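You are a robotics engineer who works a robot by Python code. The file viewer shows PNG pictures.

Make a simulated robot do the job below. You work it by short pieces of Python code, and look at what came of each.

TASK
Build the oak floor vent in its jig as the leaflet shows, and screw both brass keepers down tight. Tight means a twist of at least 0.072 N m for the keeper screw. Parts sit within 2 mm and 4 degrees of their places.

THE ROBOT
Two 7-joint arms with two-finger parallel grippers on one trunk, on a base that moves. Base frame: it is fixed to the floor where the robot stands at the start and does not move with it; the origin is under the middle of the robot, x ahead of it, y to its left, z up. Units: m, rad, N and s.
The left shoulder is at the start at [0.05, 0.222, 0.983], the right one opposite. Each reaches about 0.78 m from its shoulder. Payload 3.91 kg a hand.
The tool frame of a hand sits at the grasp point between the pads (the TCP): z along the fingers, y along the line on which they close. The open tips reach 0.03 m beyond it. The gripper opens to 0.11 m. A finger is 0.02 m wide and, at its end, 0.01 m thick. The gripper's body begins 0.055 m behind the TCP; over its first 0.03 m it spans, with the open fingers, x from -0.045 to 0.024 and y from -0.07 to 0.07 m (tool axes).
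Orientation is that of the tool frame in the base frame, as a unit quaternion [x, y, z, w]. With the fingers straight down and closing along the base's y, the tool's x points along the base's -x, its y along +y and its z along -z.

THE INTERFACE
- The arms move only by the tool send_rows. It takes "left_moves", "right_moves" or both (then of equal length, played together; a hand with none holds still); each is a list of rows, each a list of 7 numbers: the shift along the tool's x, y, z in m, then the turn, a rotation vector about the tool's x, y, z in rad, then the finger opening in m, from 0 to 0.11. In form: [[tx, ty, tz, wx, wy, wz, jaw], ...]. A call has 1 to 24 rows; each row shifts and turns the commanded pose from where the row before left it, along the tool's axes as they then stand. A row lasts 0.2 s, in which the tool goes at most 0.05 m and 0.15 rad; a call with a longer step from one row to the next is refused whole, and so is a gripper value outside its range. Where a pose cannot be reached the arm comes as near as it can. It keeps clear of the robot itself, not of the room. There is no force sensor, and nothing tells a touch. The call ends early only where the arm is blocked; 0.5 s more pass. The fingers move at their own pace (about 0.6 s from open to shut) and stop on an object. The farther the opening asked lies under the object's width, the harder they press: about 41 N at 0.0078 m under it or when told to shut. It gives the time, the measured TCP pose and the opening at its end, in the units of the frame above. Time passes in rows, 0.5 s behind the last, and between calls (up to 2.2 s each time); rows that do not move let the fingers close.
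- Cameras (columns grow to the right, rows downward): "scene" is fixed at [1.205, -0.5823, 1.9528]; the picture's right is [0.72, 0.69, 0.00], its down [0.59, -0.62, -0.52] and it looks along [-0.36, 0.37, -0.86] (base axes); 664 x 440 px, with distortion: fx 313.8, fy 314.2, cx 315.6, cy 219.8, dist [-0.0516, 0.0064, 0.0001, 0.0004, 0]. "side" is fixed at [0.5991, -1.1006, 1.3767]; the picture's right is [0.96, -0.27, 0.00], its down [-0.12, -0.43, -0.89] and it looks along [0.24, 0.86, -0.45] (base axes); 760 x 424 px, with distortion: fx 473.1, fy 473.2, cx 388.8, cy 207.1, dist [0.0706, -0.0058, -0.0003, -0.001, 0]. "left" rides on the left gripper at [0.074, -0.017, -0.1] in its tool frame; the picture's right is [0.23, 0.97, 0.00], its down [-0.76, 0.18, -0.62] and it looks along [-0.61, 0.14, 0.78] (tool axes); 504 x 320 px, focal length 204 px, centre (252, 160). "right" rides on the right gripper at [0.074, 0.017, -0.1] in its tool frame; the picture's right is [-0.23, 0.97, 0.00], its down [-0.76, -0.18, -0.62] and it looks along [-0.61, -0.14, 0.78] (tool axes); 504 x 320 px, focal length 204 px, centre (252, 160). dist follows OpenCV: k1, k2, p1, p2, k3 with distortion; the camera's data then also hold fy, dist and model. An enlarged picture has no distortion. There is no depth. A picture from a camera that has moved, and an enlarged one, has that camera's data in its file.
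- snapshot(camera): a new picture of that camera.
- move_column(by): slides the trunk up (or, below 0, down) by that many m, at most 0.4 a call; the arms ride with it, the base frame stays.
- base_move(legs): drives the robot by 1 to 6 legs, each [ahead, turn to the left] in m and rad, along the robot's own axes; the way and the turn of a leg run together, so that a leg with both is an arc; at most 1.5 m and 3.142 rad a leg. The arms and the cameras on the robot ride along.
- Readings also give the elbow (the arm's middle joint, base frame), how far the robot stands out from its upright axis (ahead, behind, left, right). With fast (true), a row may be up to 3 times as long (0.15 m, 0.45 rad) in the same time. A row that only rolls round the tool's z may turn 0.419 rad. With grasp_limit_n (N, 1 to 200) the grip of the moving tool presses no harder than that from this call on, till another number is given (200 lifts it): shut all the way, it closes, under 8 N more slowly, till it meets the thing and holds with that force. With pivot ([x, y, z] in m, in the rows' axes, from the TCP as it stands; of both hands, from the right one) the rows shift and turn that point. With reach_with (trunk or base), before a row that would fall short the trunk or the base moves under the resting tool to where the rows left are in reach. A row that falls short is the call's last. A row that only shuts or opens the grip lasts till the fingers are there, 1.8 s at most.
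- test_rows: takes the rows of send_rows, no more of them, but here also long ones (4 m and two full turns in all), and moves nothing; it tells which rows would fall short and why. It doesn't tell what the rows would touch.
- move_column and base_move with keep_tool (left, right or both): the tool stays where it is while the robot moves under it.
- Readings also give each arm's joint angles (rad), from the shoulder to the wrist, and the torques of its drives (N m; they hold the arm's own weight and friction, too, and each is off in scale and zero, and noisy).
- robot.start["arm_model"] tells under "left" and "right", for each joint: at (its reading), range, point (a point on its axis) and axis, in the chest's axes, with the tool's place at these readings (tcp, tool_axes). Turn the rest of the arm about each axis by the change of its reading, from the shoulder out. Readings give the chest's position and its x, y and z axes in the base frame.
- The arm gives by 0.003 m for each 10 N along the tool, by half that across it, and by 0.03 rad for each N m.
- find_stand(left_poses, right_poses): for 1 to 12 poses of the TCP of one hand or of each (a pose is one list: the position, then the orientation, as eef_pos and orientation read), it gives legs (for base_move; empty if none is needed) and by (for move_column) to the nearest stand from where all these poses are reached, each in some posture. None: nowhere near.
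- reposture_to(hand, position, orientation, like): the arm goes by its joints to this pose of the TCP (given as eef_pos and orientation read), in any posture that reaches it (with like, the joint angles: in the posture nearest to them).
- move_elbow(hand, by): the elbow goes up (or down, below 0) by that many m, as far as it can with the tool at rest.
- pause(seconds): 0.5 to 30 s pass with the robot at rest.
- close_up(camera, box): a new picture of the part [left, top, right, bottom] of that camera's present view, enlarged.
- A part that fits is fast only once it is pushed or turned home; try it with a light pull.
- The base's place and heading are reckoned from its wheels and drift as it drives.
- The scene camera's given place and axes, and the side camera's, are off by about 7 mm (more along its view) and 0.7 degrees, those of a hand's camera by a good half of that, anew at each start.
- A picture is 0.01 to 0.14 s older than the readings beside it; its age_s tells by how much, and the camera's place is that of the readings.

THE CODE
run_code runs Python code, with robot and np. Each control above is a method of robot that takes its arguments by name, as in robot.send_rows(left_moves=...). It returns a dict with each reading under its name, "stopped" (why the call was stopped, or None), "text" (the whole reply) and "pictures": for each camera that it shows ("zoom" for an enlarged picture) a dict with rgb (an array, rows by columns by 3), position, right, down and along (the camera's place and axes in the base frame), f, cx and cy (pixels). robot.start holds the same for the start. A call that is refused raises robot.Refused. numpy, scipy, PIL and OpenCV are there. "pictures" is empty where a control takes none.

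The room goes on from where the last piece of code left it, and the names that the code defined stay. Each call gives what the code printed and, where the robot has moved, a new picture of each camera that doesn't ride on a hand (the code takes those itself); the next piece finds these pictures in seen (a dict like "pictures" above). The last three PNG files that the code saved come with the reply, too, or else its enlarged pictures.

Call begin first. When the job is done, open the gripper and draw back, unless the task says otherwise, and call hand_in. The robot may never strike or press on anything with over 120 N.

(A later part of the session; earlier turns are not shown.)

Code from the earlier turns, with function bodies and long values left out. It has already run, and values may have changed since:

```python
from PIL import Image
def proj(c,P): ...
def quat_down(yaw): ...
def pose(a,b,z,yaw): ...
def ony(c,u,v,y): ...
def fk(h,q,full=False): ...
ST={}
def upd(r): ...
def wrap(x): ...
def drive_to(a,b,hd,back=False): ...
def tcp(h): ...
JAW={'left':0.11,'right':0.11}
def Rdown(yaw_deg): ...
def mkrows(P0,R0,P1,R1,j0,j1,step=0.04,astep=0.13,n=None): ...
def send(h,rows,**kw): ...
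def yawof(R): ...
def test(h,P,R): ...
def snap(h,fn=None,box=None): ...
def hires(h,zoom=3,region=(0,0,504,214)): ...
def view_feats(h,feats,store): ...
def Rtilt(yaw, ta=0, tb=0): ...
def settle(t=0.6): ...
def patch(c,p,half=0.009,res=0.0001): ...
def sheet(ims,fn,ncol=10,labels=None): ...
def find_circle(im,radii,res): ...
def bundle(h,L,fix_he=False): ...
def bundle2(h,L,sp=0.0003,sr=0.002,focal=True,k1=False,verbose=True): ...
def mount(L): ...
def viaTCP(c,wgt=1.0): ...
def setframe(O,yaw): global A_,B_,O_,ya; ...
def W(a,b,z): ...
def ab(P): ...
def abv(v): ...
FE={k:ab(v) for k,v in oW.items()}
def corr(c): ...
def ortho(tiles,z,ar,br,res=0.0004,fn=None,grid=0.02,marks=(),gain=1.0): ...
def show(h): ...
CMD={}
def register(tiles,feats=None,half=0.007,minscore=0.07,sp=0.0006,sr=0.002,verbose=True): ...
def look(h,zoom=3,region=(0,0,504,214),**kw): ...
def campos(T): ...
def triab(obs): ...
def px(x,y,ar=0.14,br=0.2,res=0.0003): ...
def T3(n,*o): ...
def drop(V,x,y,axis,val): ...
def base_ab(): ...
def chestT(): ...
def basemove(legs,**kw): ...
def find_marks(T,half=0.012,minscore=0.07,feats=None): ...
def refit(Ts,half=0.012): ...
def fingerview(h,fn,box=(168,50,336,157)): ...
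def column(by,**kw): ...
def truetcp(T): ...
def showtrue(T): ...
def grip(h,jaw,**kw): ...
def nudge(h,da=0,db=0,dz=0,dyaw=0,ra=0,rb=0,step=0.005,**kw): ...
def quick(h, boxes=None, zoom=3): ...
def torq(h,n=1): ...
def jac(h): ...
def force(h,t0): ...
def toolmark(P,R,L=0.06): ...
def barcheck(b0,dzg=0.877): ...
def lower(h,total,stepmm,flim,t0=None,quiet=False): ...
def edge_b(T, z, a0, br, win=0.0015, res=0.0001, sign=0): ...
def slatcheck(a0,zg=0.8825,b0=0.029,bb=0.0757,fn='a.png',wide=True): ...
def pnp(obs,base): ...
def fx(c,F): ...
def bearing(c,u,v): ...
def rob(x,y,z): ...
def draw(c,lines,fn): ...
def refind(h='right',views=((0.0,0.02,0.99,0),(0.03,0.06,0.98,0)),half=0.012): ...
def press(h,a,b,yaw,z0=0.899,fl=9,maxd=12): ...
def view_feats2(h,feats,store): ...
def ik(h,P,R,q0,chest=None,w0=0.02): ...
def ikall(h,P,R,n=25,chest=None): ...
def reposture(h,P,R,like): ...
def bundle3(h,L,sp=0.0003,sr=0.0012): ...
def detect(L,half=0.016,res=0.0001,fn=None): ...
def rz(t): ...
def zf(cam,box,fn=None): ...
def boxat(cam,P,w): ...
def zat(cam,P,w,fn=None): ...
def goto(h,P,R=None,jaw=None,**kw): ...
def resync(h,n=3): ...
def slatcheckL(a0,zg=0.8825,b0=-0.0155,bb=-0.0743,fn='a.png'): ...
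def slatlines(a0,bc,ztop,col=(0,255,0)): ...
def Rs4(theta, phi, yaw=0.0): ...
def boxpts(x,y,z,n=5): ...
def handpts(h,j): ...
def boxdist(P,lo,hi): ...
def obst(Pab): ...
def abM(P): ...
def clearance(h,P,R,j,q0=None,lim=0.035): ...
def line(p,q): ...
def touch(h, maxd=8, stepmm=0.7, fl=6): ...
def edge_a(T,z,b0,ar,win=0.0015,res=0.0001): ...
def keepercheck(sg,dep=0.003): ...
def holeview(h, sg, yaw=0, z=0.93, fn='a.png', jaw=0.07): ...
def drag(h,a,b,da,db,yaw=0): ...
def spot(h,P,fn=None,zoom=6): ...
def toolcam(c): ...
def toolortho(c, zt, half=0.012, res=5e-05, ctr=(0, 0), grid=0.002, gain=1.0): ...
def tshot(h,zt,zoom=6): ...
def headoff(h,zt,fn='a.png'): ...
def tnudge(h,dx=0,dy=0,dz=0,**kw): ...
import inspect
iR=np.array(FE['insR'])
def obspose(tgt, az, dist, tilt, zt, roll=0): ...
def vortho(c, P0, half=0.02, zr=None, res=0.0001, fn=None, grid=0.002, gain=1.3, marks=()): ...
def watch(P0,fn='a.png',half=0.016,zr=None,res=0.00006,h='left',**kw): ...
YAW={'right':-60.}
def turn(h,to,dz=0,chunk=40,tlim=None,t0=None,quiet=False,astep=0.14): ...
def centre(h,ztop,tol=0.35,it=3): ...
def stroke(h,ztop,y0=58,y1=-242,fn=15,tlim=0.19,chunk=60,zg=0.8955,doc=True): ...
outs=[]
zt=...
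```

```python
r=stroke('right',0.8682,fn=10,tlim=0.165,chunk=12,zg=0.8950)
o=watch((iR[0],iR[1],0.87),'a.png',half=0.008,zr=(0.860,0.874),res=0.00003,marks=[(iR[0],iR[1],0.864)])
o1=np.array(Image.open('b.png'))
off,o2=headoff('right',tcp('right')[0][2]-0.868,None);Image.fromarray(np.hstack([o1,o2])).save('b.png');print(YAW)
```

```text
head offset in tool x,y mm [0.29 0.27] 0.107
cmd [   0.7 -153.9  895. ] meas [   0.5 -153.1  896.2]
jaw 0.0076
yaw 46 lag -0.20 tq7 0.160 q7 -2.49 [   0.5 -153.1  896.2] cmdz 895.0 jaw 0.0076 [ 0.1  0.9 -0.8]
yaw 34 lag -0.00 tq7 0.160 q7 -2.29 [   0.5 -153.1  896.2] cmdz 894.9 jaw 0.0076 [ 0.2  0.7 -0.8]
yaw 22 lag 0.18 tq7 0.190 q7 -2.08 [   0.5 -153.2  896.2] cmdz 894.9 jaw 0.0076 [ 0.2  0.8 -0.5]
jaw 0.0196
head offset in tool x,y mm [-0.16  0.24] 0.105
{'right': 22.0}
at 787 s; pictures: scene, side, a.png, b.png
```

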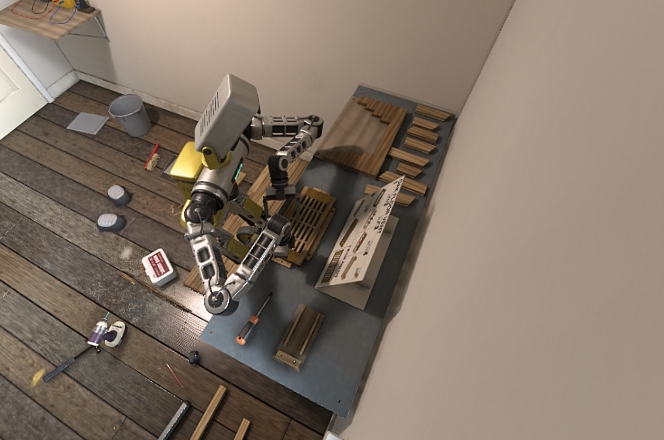

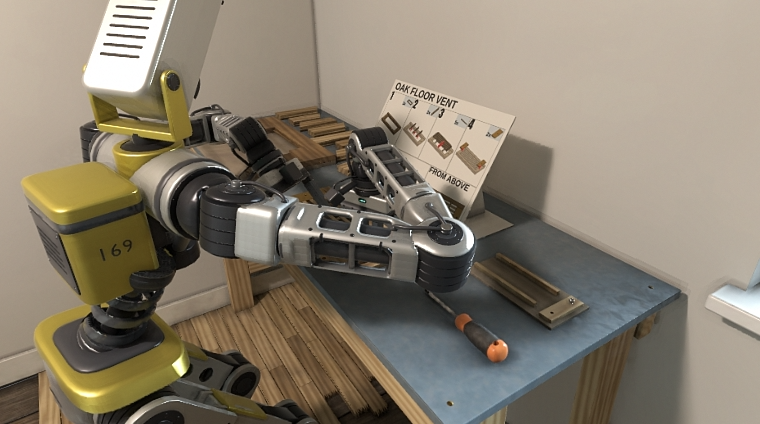

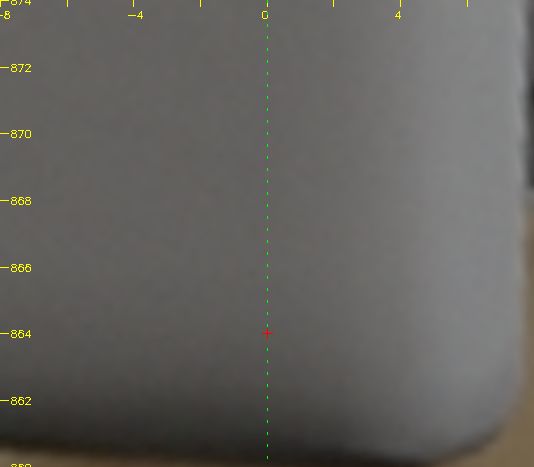

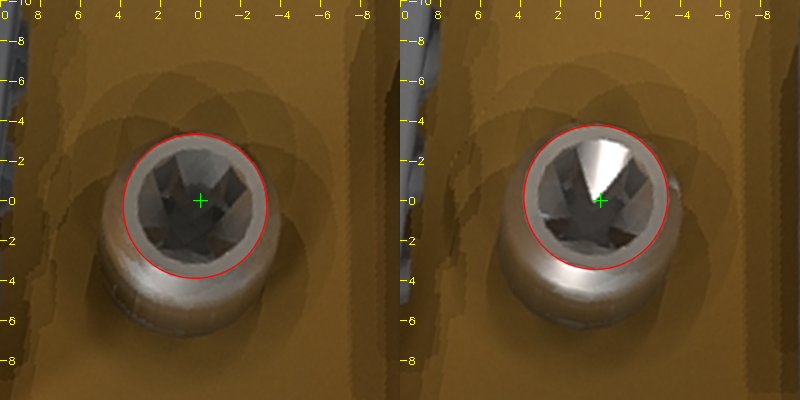

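```python
iL=np.array(FE['insL'])
nudge('right',dz=50,step=0.02,quiet=True)
P,R=obspose(iL,120,0.16,40,0.915)
P0,R0=tcp('left')
goto('left',P0+np.array([0,0,0.04]),R0,quiet=True)
goto('left',P+np.array([0,0,0.04]),R,quiet=True)
goto('left',P,R,quiet=True);show('left')
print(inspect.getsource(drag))
goto('right',W(0.0,-0.05,0.95),Rdown(-60),quiet=True);YAW['right']=-60
print(clearance('right',W(0.07,0.154,0.93),Rdown(0),0.07))
c=holeview('right',+1,yaw=0)
```

```text
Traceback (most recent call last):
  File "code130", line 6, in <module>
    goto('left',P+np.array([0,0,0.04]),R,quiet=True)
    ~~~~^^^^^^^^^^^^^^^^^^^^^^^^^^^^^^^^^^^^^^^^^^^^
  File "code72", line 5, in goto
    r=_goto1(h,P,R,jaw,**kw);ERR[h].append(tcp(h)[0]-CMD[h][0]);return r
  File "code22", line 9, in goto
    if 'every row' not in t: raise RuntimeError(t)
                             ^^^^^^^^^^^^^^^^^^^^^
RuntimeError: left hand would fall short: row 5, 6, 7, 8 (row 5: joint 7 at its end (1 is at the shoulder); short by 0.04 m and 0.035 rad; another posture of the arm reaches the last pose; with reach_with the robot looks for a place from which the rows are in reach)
at 788 s; pictures: scene, side
```

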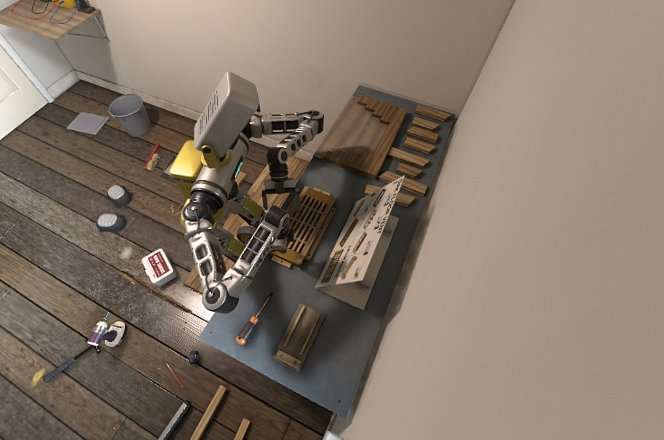

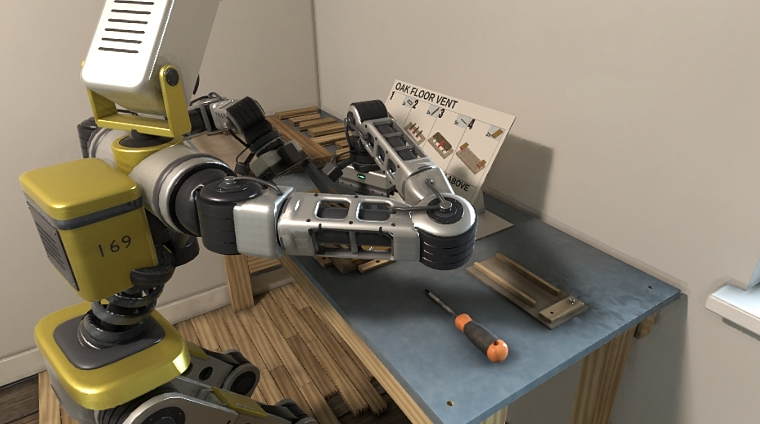

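```python
for az in(135,145,155):
    P,R=obspose(iL,az,0.16,40,0.915);print(az,test('left',P+np.array([0,0,0.04]),R));clearance('left',P,R,0.11)
```

```text
135 left hand would fall short: row 4, 5, 8 (row 4: joint 4 at its end (1 is at the shoulder); short by 0.025 m and 0.017 rad; another posture of the arm reaches the last pose; with reach_with the robot looks for a place from which the rows are in reach)
[-113.  268.  915.] [ 2.58  1.45 -2.56  2.5  -1.59  0.89 -2.99] e 0.0252 elb [-0.41  0.5   1.09] {}
145 left hand would fall short: row 3, 4, 5, 6, 7 (row 3: joint 4 at its end (1 is at the shoulder); short by 0.035 m and 0.052 rad; the last pose is in reach with the trunk moved by -0.1 m; with reach_with the robot looks for a place from which the rows are in reach)
[-131.  246.  915.] [ 0.23  1.32 -0.04  2.5  -1.57  1.26 -2.99] e 0.0246 elb [-0.41  0.49  0.99] {}
155 left hand would fall short: row 2, 3, 4, 5, 6, 7 (row 2: joint 4 at its end (1 is at the shoulder); short by 0.008 m and 0.017 rad; the last pose is in reach with the trunk moved by -0.15 m; with reach_with the robot looks for a place from which the rows are in reach)
[-145.  222.  915.] [ 0.57  1.48 -0.45  2.5  -1.51  1.09 -2.9 ] e 0.0440 elb [-0.41  0.5   1.03] {}
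at 788 s; pictures: scene, side
```

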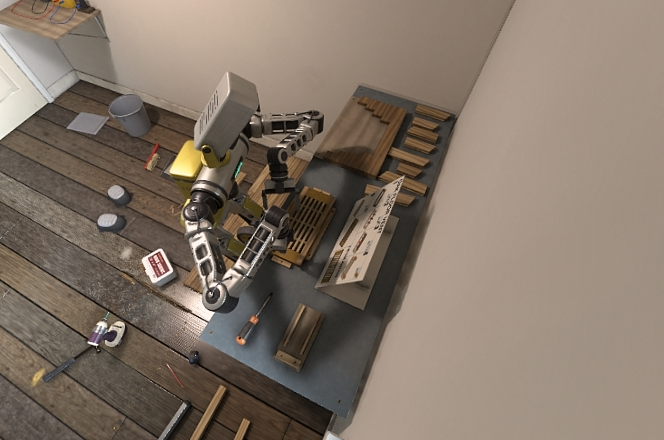

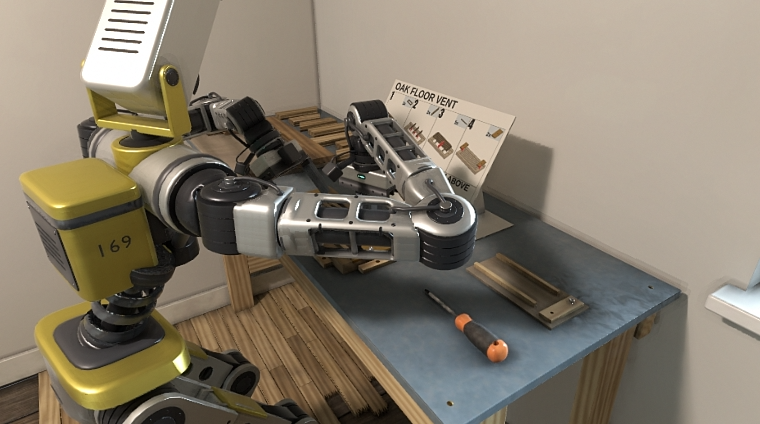

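```python
for az in(75,90,105):
    P,R=obspose(iL,az,0.16,38,0.92);print(az);L=ikall('left',P,R,16)
    if L: clearance('left',P,R,0.11,q0=L[0][0])
show('left')
```

```text
75
[-1.    2.56  0.51  1.25 -0.18  1.39  1.11] elbow [-0.196  0.408  1.177]
[-1.    2.56  0.51  1.25 -0.18  1.39  1.11] elbow [-0.196  0.408  1.177]
[-1.    2.56  0.51  1.25 -0.18  1.39  1.11] elbow [-0.196  0.408  1.177]
[-1.    2.56  0.51  1.25 -0.18  1.39  1.11] elbow [-0.196  0.408  1.177]
[ 1.13  0.67 -0.7   1.25 -1.39  2.    1.69] elbow [-0.198  0.426  0.966]
[ 1.33  0.79 -1.09  1.25 -1.15  1.82  1.63] elbow [-0.209  0.447  1.009]
[ 1.46  0.82 -1.32  1.25  2.12 -1.73 -1.56] elbow [-0.213  0.453  1.035]
[ 1.65  0.83 -1.65  1.25 -0.85  1.62  1.51] elbow [-0.215  0.454  1.07 ]
[ 1.75  0.82 -1.81  1.25  2.38 -1.57 -1.68] elbow [-0.215  0.453  1.087]
[ 1.85 -0.35  1.99  1.25  1.39  2.    0.28] elbow [-0.086  0.187  1.124]
[ 2.12 -0.12  2.56  1.25 -2.2  -1.67 -2.71] elbow [-0.115  0.24   1.194]
[ 2.12 -0.12  2.56  1.25  0.94  1.67  0.43] elbow [-0.115  0.24   1.194]
[ 42. 309. 920.] [-1.    2.55  0.51  1.25 -0.18  1.39  1.11] e 0.0000 elb [-0.2   0.41  1.18] {}
90
[-0.76  2.42  0.32  1.58 -0.14  1.12  1.26] elbow [-0.254  0.429  1.207]
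[ 0.84  0.72 -0.32  1.58  1.66 -2.   -1.12] elbow [-0.244  0.432  0.916]
[ 0.96  0.89 -0.61  1.58 -1.3   1.8   1.98] elbow [-0.263  0.462  0.955]
[ 1.3   1.05 -1.14  1.58 -1.07  1.57  1.89] elbow [-0.279  0.484  1.018]
[ 1.71  1.08 -1.72  1.58  2.29 -1.4  -1.37] elbow [-0.283  0.487  1.074]
[ 1.9   1.06 -1.97  1.58 -0.75  1.33  1.7 ] elbow [-0.282  0.483  1.099]
[ 1.92  1.05 -2.    1.58  2.4  -1.32 -1.45] elbow [-0.282  0.483  1.102]
[ 2.06 -0.33  2.21  1.58  1.28  1.78  0.32] elbow [-0.106  0.186  1.179]
[  0. 314. 920.] [-0.76  2.42  0.32  1.58 -0.14  1.12  1.26] e 0.0000 elb [-0.25  0.43  1.21] {}
105
[ 0.57  0.7  -0.02  1.89  1.59 -2.   -0.82] elbow [-0.284  0.423  0.874]
[ 0.58  0.73 -0.04  1.89  1.61 -1.96 -0.82] elbow [-0.288  0.429  0.879]
[ 0.6   0.89 -0.18  1.89  1.72 -1.81 -0.83] elbow [-0.308  0.455  0.908]
[ 0.66  1.03 -0.34  1.89  1.82 -1.66 -0.86] elbow [-0.324  0.474  0.94 ]
[ 0.67  1.04 -0.36  1.89 -1.32  1.65  2.27] elbow [-0.326  0.476  0.944]
[ 0.86  1.19 -0.65  1.89 -1.2   1.48  2.22] elbow [-0.339  0.492  0.986]
[ 1.55  1.31 -1.49  1.89  2.14 -1.26 -1.04] elbow [-0.349  0.501  1.053]
[ 2.13 -0.39  2.18  1.89  1.37  1.73  0.32] elbow [-0.115  0.165  1.194]
[ 2.13 -0.39  2.18  1.89  1.37  1.73  0.32] elbow [-0.115  0.165  1.194]
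[ 2.35 -0.2   2.45  1.89  1.17  1.45  0.41] elbow [-0.15   0.21   1.249]
[-41. 309. 920.] [ 0.57  0.71 -0.02  1.89  1.59 -1.99 -0.82] e 0.0000 elb [-0.28  0.42  0.87] {'fore-table': -15}
left ab [-77.6 -12.8 955.8] yaw -60.04 z-axis [ 0.323 -0.555 -0.766] jaw 0.1097 q [1.477, 0.428, -1.292, 2.337, -1.88, 1.237, -2.491] elb [-0.13   0.373  1.034]
at 788 s; pictures: none, as the robot has not moved
```

```python
goto('left',W(-0.08,0.1,1.0),Rdown(-30),quiet=True)
goto('left',W(-0.06,0.33,1.0),Rdown(40),quiet=True)
goto('left',W(-0.04,0.33,1.0),Rdown(150),quiet=True)
goto('left',W(-0.02,0.33,1.0),Rdown(260),quiet=True);show('left')
P,R=obspose(iL,90,0.16,38,0.92)
clearance('left',P,R,0.11)
goto('left',P+np.array([0,0,0.05]),R,quiet=True)
goto('left',P,R,quiet=True);show('left')
goto('right',W(0.0,-0.05,0.95),Rdown(0),quiet=True);YAW['right']=0
c=holeview('right',+1,yaw=0)
```

```text
left ab [ -19.2  329.5 1001.4] yaw -100.06 z-axis [ 0.  0. -1.] jaw 0.1097 q [2.012, 0.956, -1.681, 1.761, -1.271, 1.77, 1.983] elb [-0.264  0.469  1.125]
[  0. 314. 920.] [ 1.67  1.09 -1.65  1.59 -0.88  1.42  1.79] e 0.0000 elb [-0.28  0.49  1.06] {}
left ab [  1.1 312.7 920.2] yaw -90.35 z-axis [ 0.002 -0.615 -0.789] jaw 0.1097 q [1.689, 1.084, -1.662, 1.587, -0.871, 1.415, 1.787] elb [-0.281  0.487  1.066]
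[-0.0116  0.154   1.0338]
at 805 s; pictures: scene, side, a.png
```

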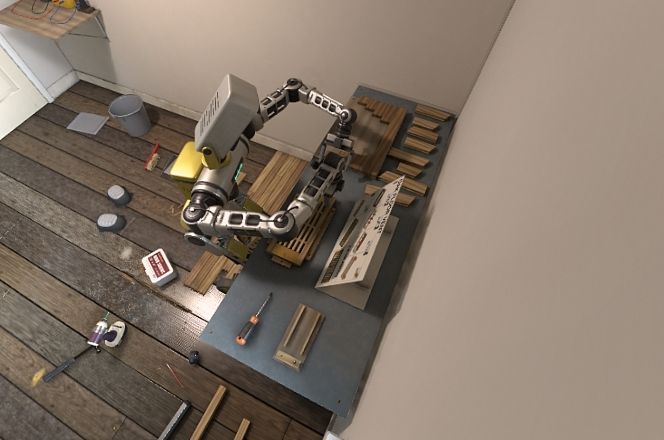

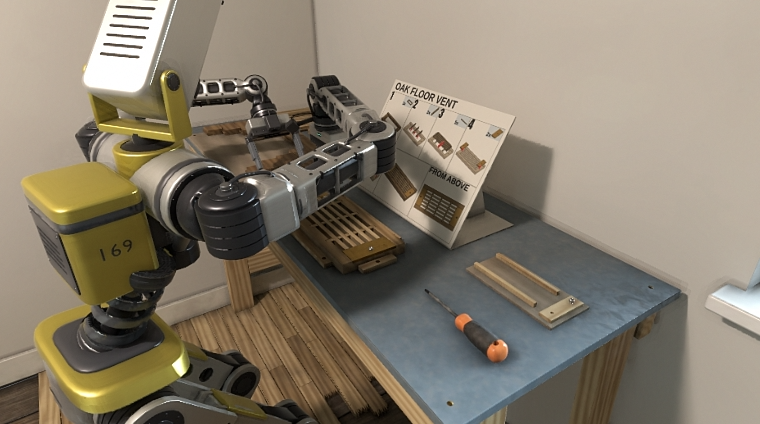

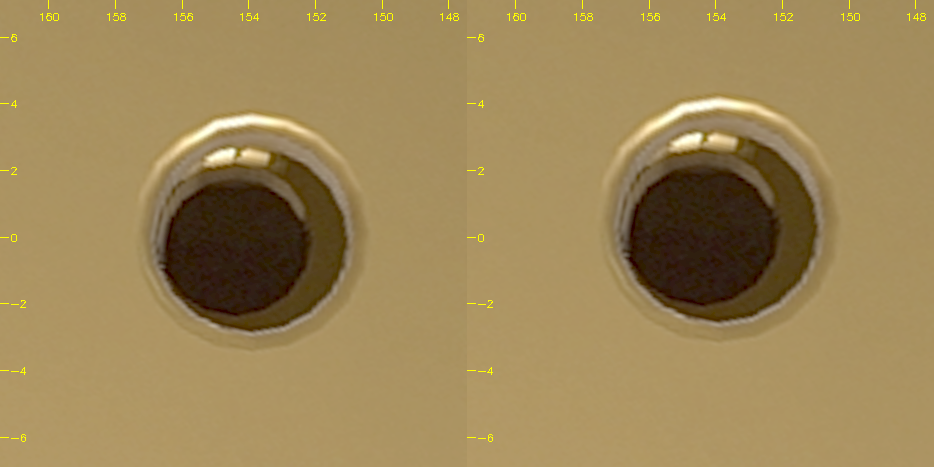

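```python
robot_r=grip('right',0.07,grasp_limit_n=200)
drag('right',0,0.140,0,+1.5)
c=holeview('right',+1,yaw=0)
```

```text
jaw 0.0697
[[895.1, 895.4, 0.3], [894.4, 895.3, -0.1], [893.7, 894.9, 0.8], [893.0, 894.8, -0.2], [892.3, 894.7, 0.5], [891.6, 894.7, 3.5], [890.9, 894.6, 1.9], [890.2, 894.6, 5.1]]
contact 0.8922030303030299 [0.0003 0.1411 0.8946]
moved [-0.0654  0.1254  0.    ]
[-0.012   0.1553  1.0337]
at 816 s; pictures: scene, side, a.png
```

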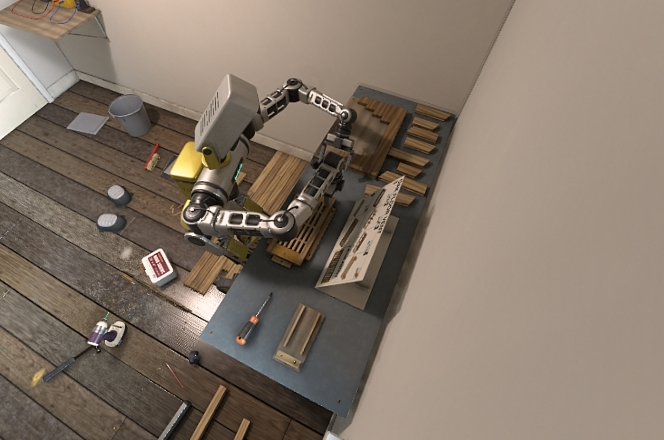

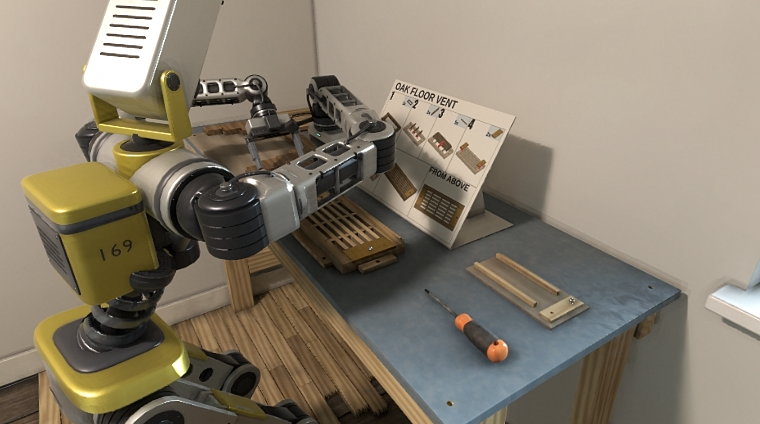

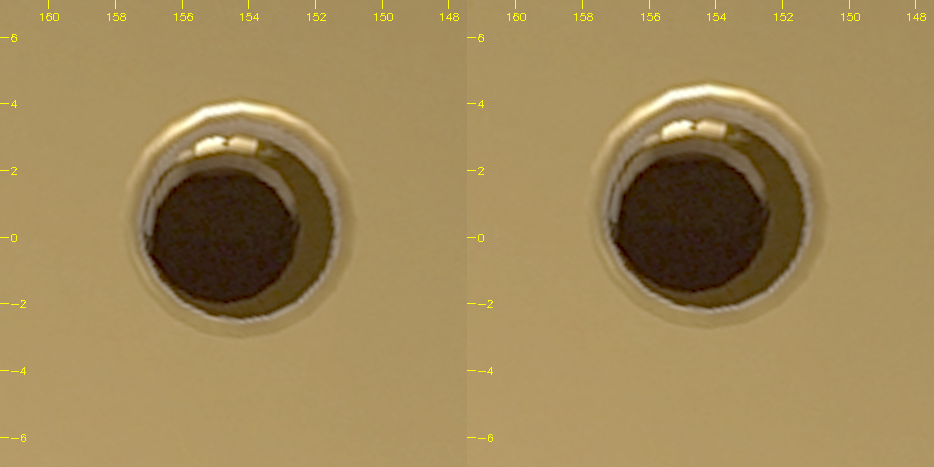

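```python
goto('right',W(0.02,0.0,0.96),Rdown(-20),quiet=True)
goto('right',W(0.06,-0.30,0.96),Rdown(-45),quiet=True)
clearance('right',W(0.209,-0.476,0.885),Rdown(-45),0.016)
goto('right',W(0.209,-0.476,0.93),Rdown(-45),jaw=0.018,quiet=True);YAW['right']=-45
goto('right',W(0.209,-0.476,0.897),Rdown(-45),step=0.01,quiet=True);settle();show('right')
centre('right',0.8594)
c=zat('side',(0.209,-0.476,0.865),125,'a.png')
```

```text
[ 209. -476.  885.] [ 1.59  1.16 -1.5   0.92 -1.62  1.65 -2.36] e 0.0000 elb [-0.08 -0.45  1.05] {'fing-table': 15}
right ab [ 209.6 -475.1  898.8] yaw -45.10 z-axis [ 0.004  0.002 -1.   ] jaw 0.0182 q [1.597, 1.162, -1.47, 0.929, -1.635, 1.672, -2.356] elb [-0.077 -0.455  1.059]
head offset in tool x,y mm [-0.62 -0.48] 0.099
head offset in tool x,y mm [0.48 0.76] 0.098
head offset in tool x,y mm [0.59 0.82] 0.096
cmd [ 208.9 -475.5  897. ] meas [ 207.7 -475.6  899.1]
at 826 s; pictures: scene, side, b.png, a.png
```

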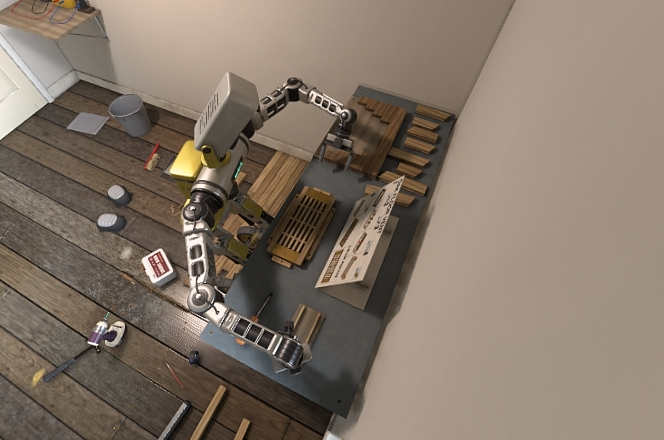

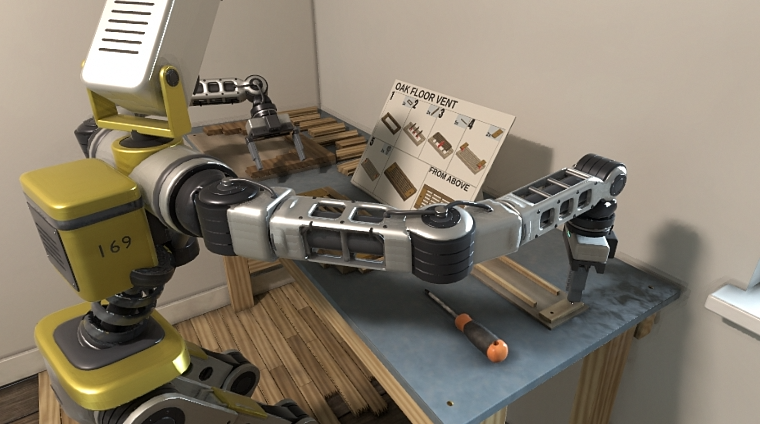

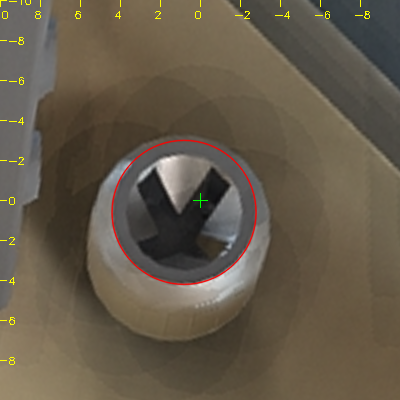

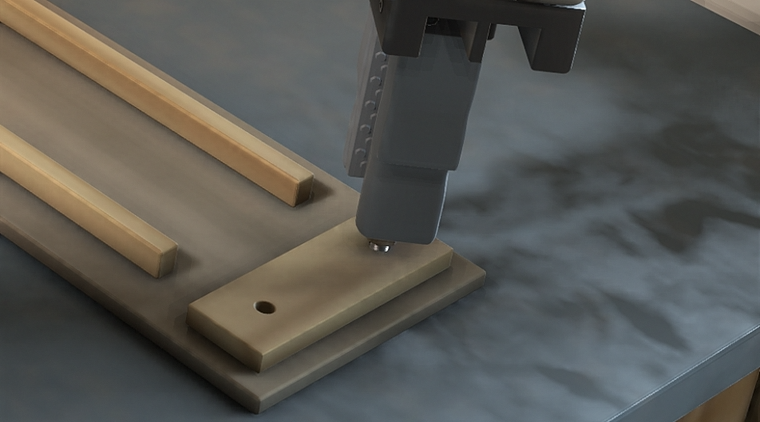

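```python
P=CMD['right'][0].copy();P[2]=0.8838
goto('right',P,step=0.005,check=False,quiet=True);settle();show('right')
off,o=headoff('right',tcp('right')[0][2]-0.8594,'b.png');print(ab(truetcp(snap('right'))[0]))
```

```text
right ab [ 208.8 -473.9  884.9] yaw -45.10 z-axis [ 0.004  0.002 -1.   ] jaw 0.0182 q [1.564, 1.169, -1.47, 0.942, -1.627, 1.641, -2.349] elb [-0.079 -0.457  1.056]
head offset in tool x,y mm [-1.77 -0.76] 0.097
[ 0.2089 -0.4738  0.885 ]
at 827 s; pictures: scene, side, b.png
```

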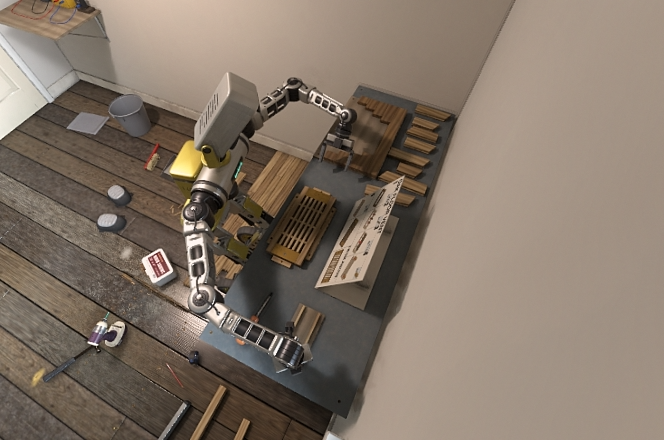

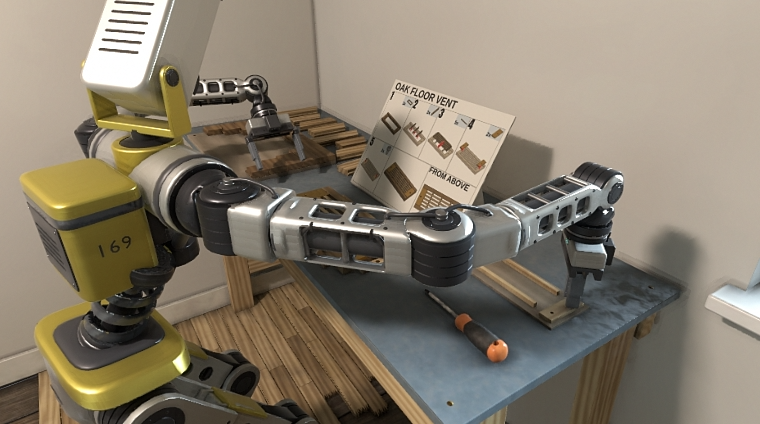

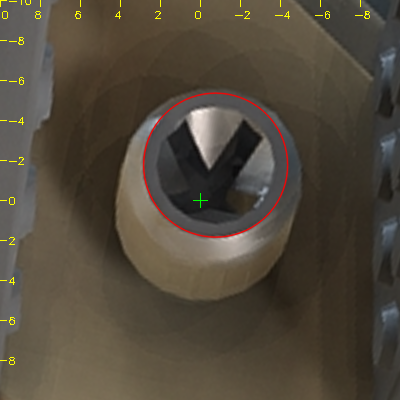

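```python
for i in range(5):
    e=off*1000-np.array([0,0.3])
    if np.abs(e).max()<0.4:break
    tnudge('right',e[0]*0.7,e[1]*0.7,0);settle()
    off,o=headoff('right',tcp('right')[0][2]-0.8594,'b.png');print((ab(tcp('right')[0])*1000).round(1))
```

```text
head offset in tool x,y mm [-0.01  0.04] 0.093
[ 209.2 -475.7  884.7]
at 828 s; pictures: scene, side, b.png
```

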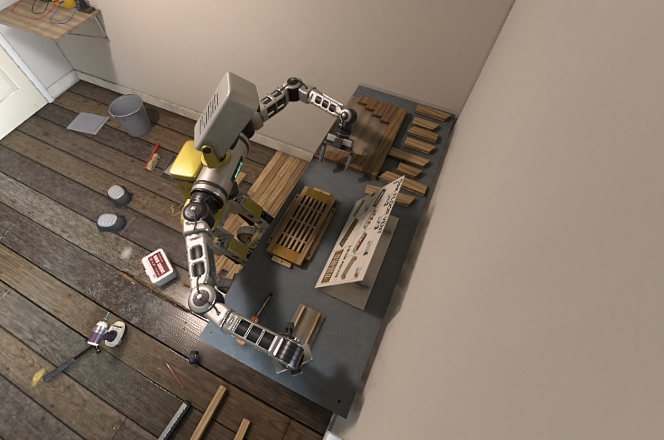

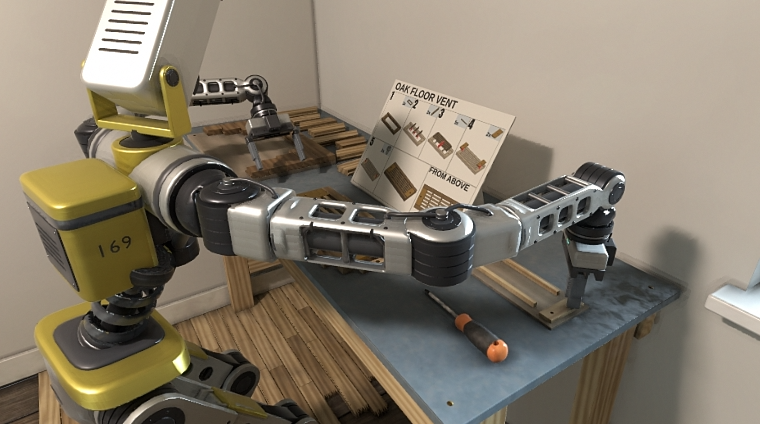

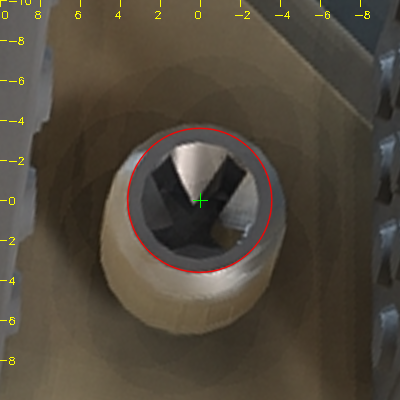

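```python
grip('right',0.0,grasp_limit_n=20);print((ab(CMD['right'][0])*1000).round(1))
goto('right',W(0.2092,-0.4762,0.888),step=0.002,check=False,quiet=True);show('right')
goto('right',W(0.2092,-0.4762,0.897),step=0.003,check=False,quiet=True);show('right')
goto('right',W(0.2092,-0.4762,0.94),step=0.015,quiet=True)
off,o=headoff('right',0.0253,'b.png')
goto('right',W(0.04,-0.28,0.95),Rdown(-45),quiet=True)
goto('right',W(iL[0],iL[1],0.94),Rdown(-90),quiet=True);YAW['right']=-90
goto('right',W(iL[0],iL[1],0.9055),step=0.01,quiet=True);settle();show('right')
off,o=headoff('right',0.0253,'b.png')
o=watch((iL[0],iL[1],0.87),'a.png',half=0.014,zr=(0.858,0.886),res=0.00005,marks=[(iL[0],iL[1],0.864)]);print(vortho.r)
c=tshot('right',0.04);zt=truetcp(c)[0][2]-0.864;print(ab(truetcp(c)[0]))
Image.fromarray(toolortho(c,zt,0.008,0.00004)[1]).save('c.png')
```

```text
jaw 0.008
[ 209.3 -476.9  883.8]
right ab [ 208.9 -475.8  888.9] yaw -45.10 z-axis [ 0.004  0.002 -1.   ] jaw 0.0079 q [1.573, 1.166, -1.466, 0.93, -1.632, 1.649, -2.358] elb [-0.078 -0.454  1.054]
right ab [ 207.8 -476.   896.8] yaw -45.10 z-axis [ 0.004  0.002 -1.   ] jaw 0.0079 q [1.59, 1.164, -1.461, 0.93, -1.639, 1.674, -2.358] elb [-0.081 -0.454  1.059]
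head offset in tool x,y mm [-0.03  0.18] 0.06
right ab [ -0.6 155.2 907.5] yaw -89.88 z-axis [ 0.005  0.004 -1.   ] jaw 0.0079 q [1.696, -0.021, -1.566, 1.415, -1.452, 1.59, 0.101] elb [ 0.007 -0.136  1.089]
head offset in tool x,y mm [-0.1  0.2] 0.062
[-0.9979 -0.0653  0.    ]
[-0.0004  0.155   0.9075]
at 838 s; pictures: scene, side, b.png, a.png, c.png
```

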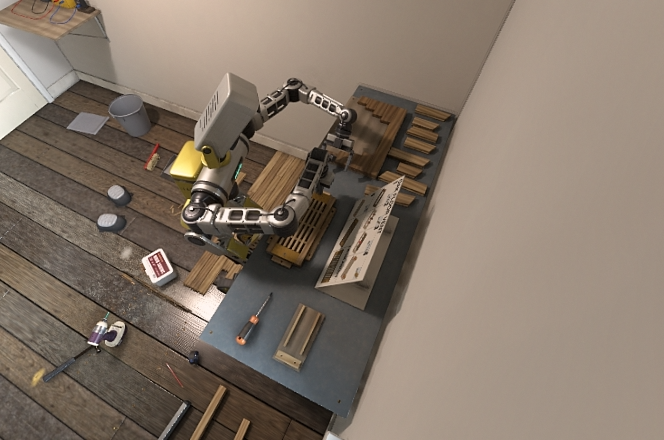

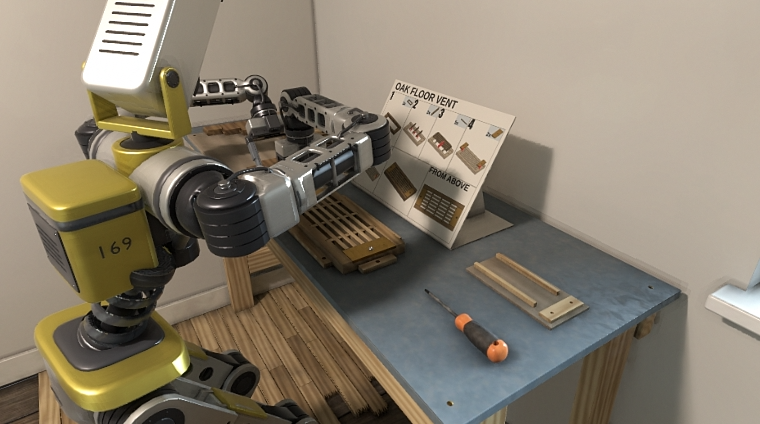

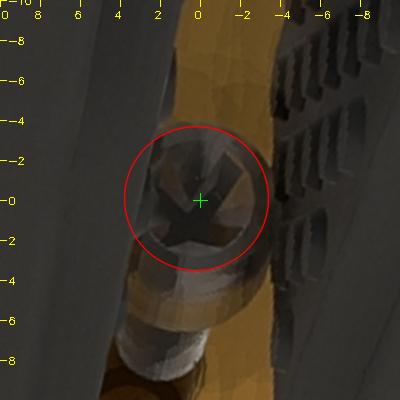

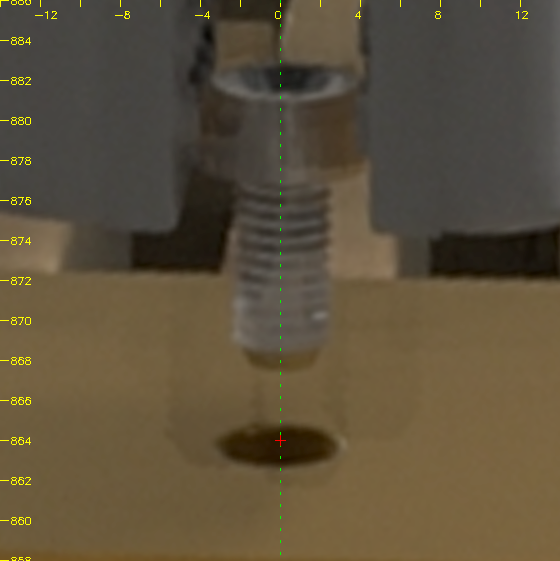

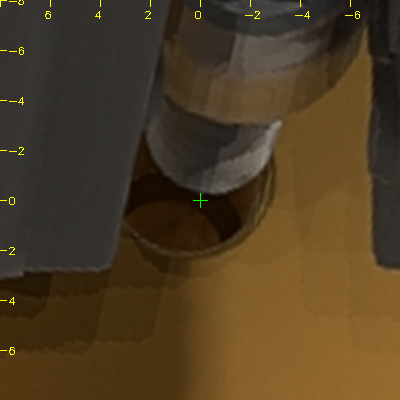

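```python
nudge('right',db=-0.3,quiet=True)
ok=lower('right',11,0.8,4)
print(ok);show('right')
o=watch((iL[0],iL[1],0.87),'a.png',half=0.014,zr=(0.858,0.880),res=0.00005,marks=[(iL[0],iL[1],0.864)])
```

```text
cmd z 904.2 meas [ -1.  154.7 906.1] F [-0.2 -0.2 -0.6]
cmd z 903.4 meas [ -0.9 154.6 904.1] F [-0.2 -0.3 -0.5]
cmd z 902.6 meas [ -0.9 154.6 904.1] F [-0.  -0.3  0.1]
cmd z 901.8 meas [ -0.1 155.  902.2] F [-0.2 -0.3 -0.5]
cmd z 901.0 meas [  0.2 155.1 901.9] F [-0.1 -0.5 -0.7]
cmd z 900.2 meas [  0.2 155.1 901.8] F [ 0.1  0.5 -0.5]
cmd z 899.4 meas [ -0.5 154.3 902.1] F [ 0.   2.4 -1.6]
cmd z 898.6 meas [ -0.4 155.9 900.4] F [-0.1 -0.5 -0.4]
cmd z 897.8 meas [ -0.8 155.5 898.4] F [-0.2  0.3  0.2]
cmd z 897.0 meas [ -0.6 155.4 898.8] F [-0.2 -0.3  0.1]
cmd z 896.2 meas [  0.2 155.5 897.8] F [-0.2  1.  -0.9]
cmd z 895.4 meas [  0.8 153.6 897. ] F [-1.4 -0.2  0.4]
cmd z 894.6 meas [  0.8 153.6 897. ] F [-1.1  3.6 -3.3]
cmd z 894.5 meas [  0.8 153.6 897. ] F [-1.   0.1 -2.2]
True
right ab [  0.8 153.6 897. ] yaw -89.88 z-axis [ 0.003  0.002 -1.   ] jaw 0.0079 q [1.679, -0.021, -1.581, 1.421, -1.466, 1.573, 0.105] elb [ 0.009 -0.134  1.081]
at 846 s; pictures: scene, side, a.png
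```

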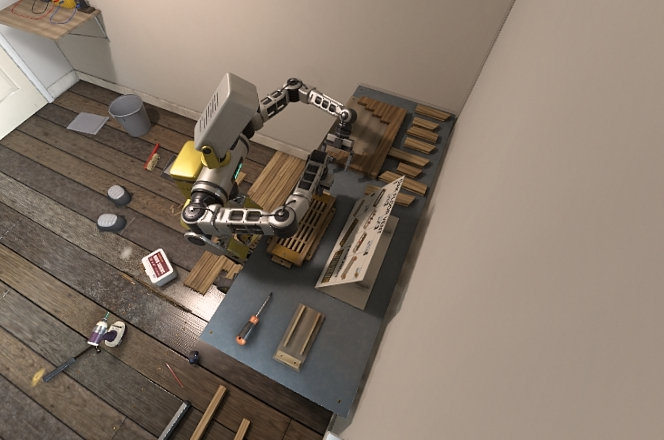

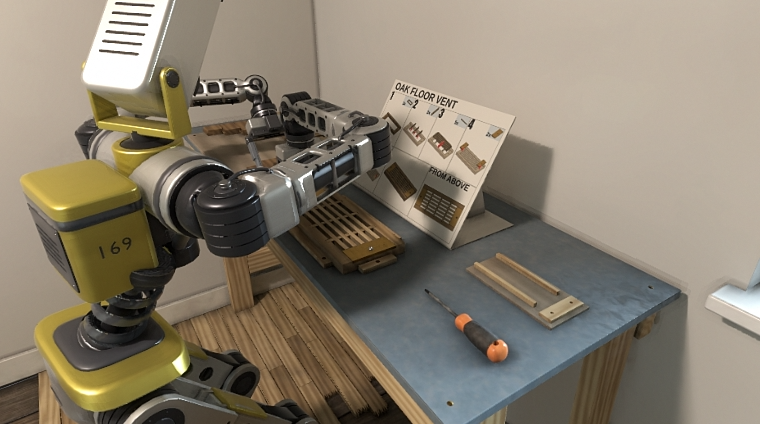

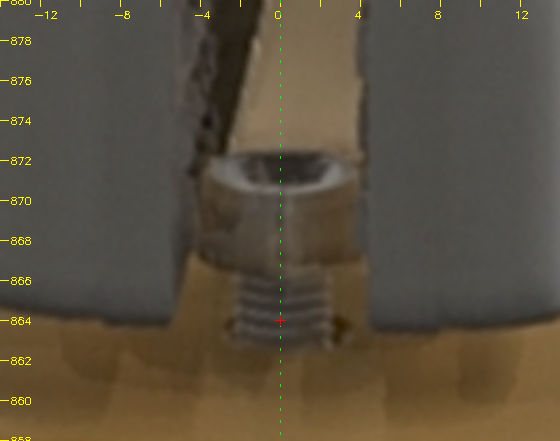

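```python
tA=torq('right',3)
r=turn('right',66,0,t0=tA,chunk=55)
r=turn('right',-234,-0.6,t0=tA,tlim=0.22,chunk=50)
grip('right',0.02)
turn('right',-90,1.0,chunk=150,astep=0.4,quiet=True)
o=watch((iL[0],iL[1],0.87),'a.png',half=0.014,zr=(0.858,0.880),res=0.00005,marks=[(iL[0],iL[1],0.864)])
```

```text
yaw -38 lag 0.05 tq7 -0.030 q7 -0.81 [  1.  153.8 896.5] cmdz 894.5 jaw 0.008 [-0.2 -1.3  1.5]
yaw 14 lag 0.35 tq7 0.000 q7 -1.71 [  0.7 153.6 896.5] cmdz 894.5 jaw 0.0079 [0.6 0.1 2.1]
yaw 66 lag 0.23 tq7 0.000 q7 -2.62 [  0.8 153.7 896.5] cmdz 894.5 jaw 0.0079 [-0.1 -1.4  2.1]
yaw 16 lag 0.16 tq7 0.110 q7 -1.75 [  0.5 153.9 896.6] cmdz 894.4 jaw 0.0079 [0.1 0.6 2.9]
yaw -34 lag 0.01 tq7 0.120 q7 -0.87 [  0.5 153.9 896.4] cmdz 894.3 jaw 0.0079 [-0.1  0.2  0.1]
yaw -84 lag -0.03 tq7 0.110 q7 -0.00 [  0.6 154.1 896.3] cmdz 894.2 jaw 0.0079 [ 0.6 -0.4  3.1]
yaw -134 lag 0.16 tq7 0.110 q7 0.86 [  0.7 153.9 896.2] cmdz 894.1 jaw 0.0079 [ 0.7 -0.4  1.9]
yaw -184 lag -0.00 tq7 0.110 q7 1.73 [  0.7 153.9 896.1] cmdz 894.0 jaw 0.0079 [ 1.6 -0.4  2.2]
yaw -234 lag 0.09 tq7 0.110 q7 2.60 [  0.1 155.3 896.5] cmdz 893.9 jaw 0.0079 [2.4 0.1 5.3]
jaw 0.02
at 865 s; pictures: scene, side, a.png
```

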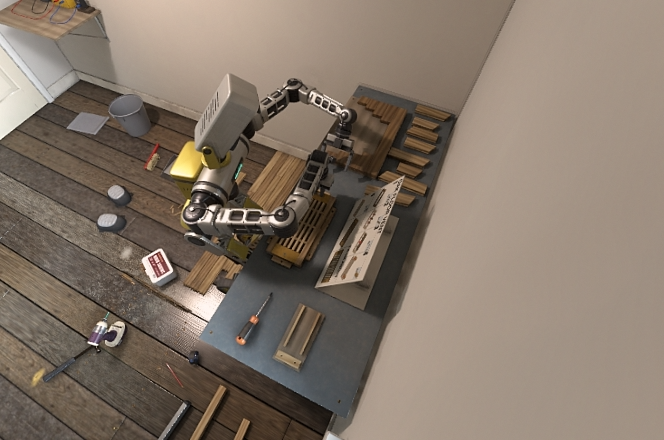

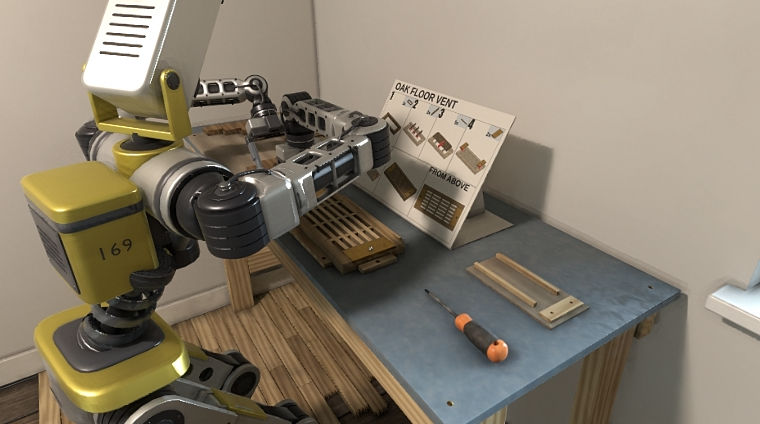

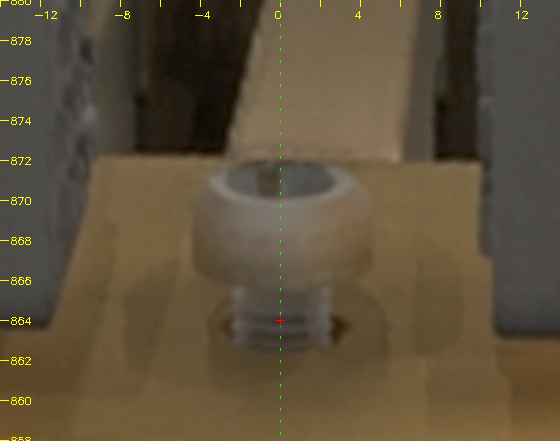

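```python
outs=[];zt=0.8713
for k in range(4):
    r=stroke('right',zt,y0=66,y1=-234,zg=0.8948,chunk=75);zt-=0.00067
    turn('right',-90,0.67,chunk=150,astep=0.4,quiet=True)
    outs.append(watch((iL[0],iL[1],0.87),None,half=0.006,zr=(0.860,0.874),res=0.00004,marks=[(iL[0],iL[1],0.864)]))
    if r[-1,1]>0.19:break
Image.fromarray(np.hstack(outs)).save('a.png');print(ST['chest position'])
```

```text
head offset in tool x,y mm [ 0.75 -0.56] 0.101
head offset in tool x,y mm [-0.44  0.55] 0.105
cmd [  0.5 153.3 894.8] meas [  0.4 153.7 898.3]
jaw 0.0081
yaw -9 lag -0.07 tq7 0.100 q7 -1.31 [  0.2 154.2 898. ] cmdz 894.6 jaw 0.0079 [ 0.3 -3.5  1.1]
yaw -84 lag -0.03 tq7 0.110 q7 0.00 [  0.1 155.7 896.8] cmdz 894.5 jaw 0.0079 [ 1.5 -2.4  0.9]
yaw -159 lag 0.09 tq7 0.100 q7 1.30 [  2.2 153.5 895.8] cmdz 894.3 jaw 0.0079 [1.2 1.2 0.7]
yaw -234 lag -0.17 tq7 0.090 q7 2.61 [  2.  153.2 895.6] cmdz 894.1 jaw 0.0079 [ 1.3  4.1 -0. ]
jaw 0.0201
head offset in tool x,y mm [-0.19  0.16] 0.109
cmd [  0.5 153.3 894.8] meas [ -1.2 154.  898. ]
jaw 0.008
yaw -9 lag -0.07 tq7 0.070 q7 -1.31 [ -0.9 154.1 897.9] cmdz 894.6 jaw 0.008 [0.4 3.  6. ]
yaw -84 lag 0.23 tq7 0.110 q7 -0.01 [  0.3 154.7 897.8] cmdz 894.5 jaw 0.008 [0.9 2.9 5.9]
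yaw -159 lag 0.09 tq7 0.090 q7 1.30 [  0.3 154.6 897.8] cmdz 894.3 jaw 0.0076 [1.5 1.4 5.6]
yaw -234 lag 0.20 tq7 0.090 q7 2.60 [ -1.3 153.6 896.8] cmdz 894.1 jaw 0.0076 [1.7 0.9 3.9]
jaw 0.0206
head offset in tool x,y mm [0.71 0.48] 0.104
head offset in tool x,y mm [-0.16  0.01] 0.104
cmd [  0.1 152.9 894.8] meas [ -0.1 153.8 897.9]
jaw 0.0077
yaw -9 lag 0.05 tq7 0.120 q7 -1.31 [  0.9 153.6 897.6] cmdz 894.6 jaw 0.0077 [-2.  -2.2  0.6]
yaw -84 lag -0.19 tq7 0.090 q7 0.00 [ -0.6 155.  897.6] cmdz 894.5 jaw 0.0077 [ 0.5 -3.8  2.9]
yaw -159 lag -0.27 tq7 0.110 q7 1.31 [  0.4 153.9 896.4] cmdz 894.3 jaw 0.0077 [-1.4 -2.6  2.6]
yaw -234 lag 0.09 tq7 0.140 q7 2.60 [ -0.7 152.8 896.8] cmdz 894.1 jaw 0.0077 [0.9 3.7 2.1]
jaw 0.02
head offset in tool x,y mm [0.76 0.15] 0.094
head offset in tool x,y mm [0.56 1.15] 0.087
cmd [ -1.  152.2 894.8] meas [ -0.9 152.3 898.1]
jaw 0.0076
yaw -9 lag -0.07 tq7 0.120 q7 -1.30 [ -0.2 153.8 898.5] cmdz 894.6 jaw 0.0076 [ 2.5 -5.9  0.2]
yaw -84 lag -0.03 tq7 0.110 q7 0.01 [ -2.  153.3 898.5] cmdz 894.5 jaw 0.0001 [ 2.6 -3.   0.7]
yaw -159 lag -0.01 tq7 0.090 q7 1.31 [ -1.5 153.3 898.7] cmdz 894.3 jaw 0.0001 [ 3.  -1.  -1.6]
yaw -234 lag -0.28 tq7 0.090 q7 2.62 [ -2.4 152.9 898.4] cmdz 894.1 jaw 0.0001 [ 3.4 -1.7  0.2]
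jaw 0.0202
[0.4057, -0.2941, 1.0524]
at 934 s; pictures: scene, side, b.png, a.png
```

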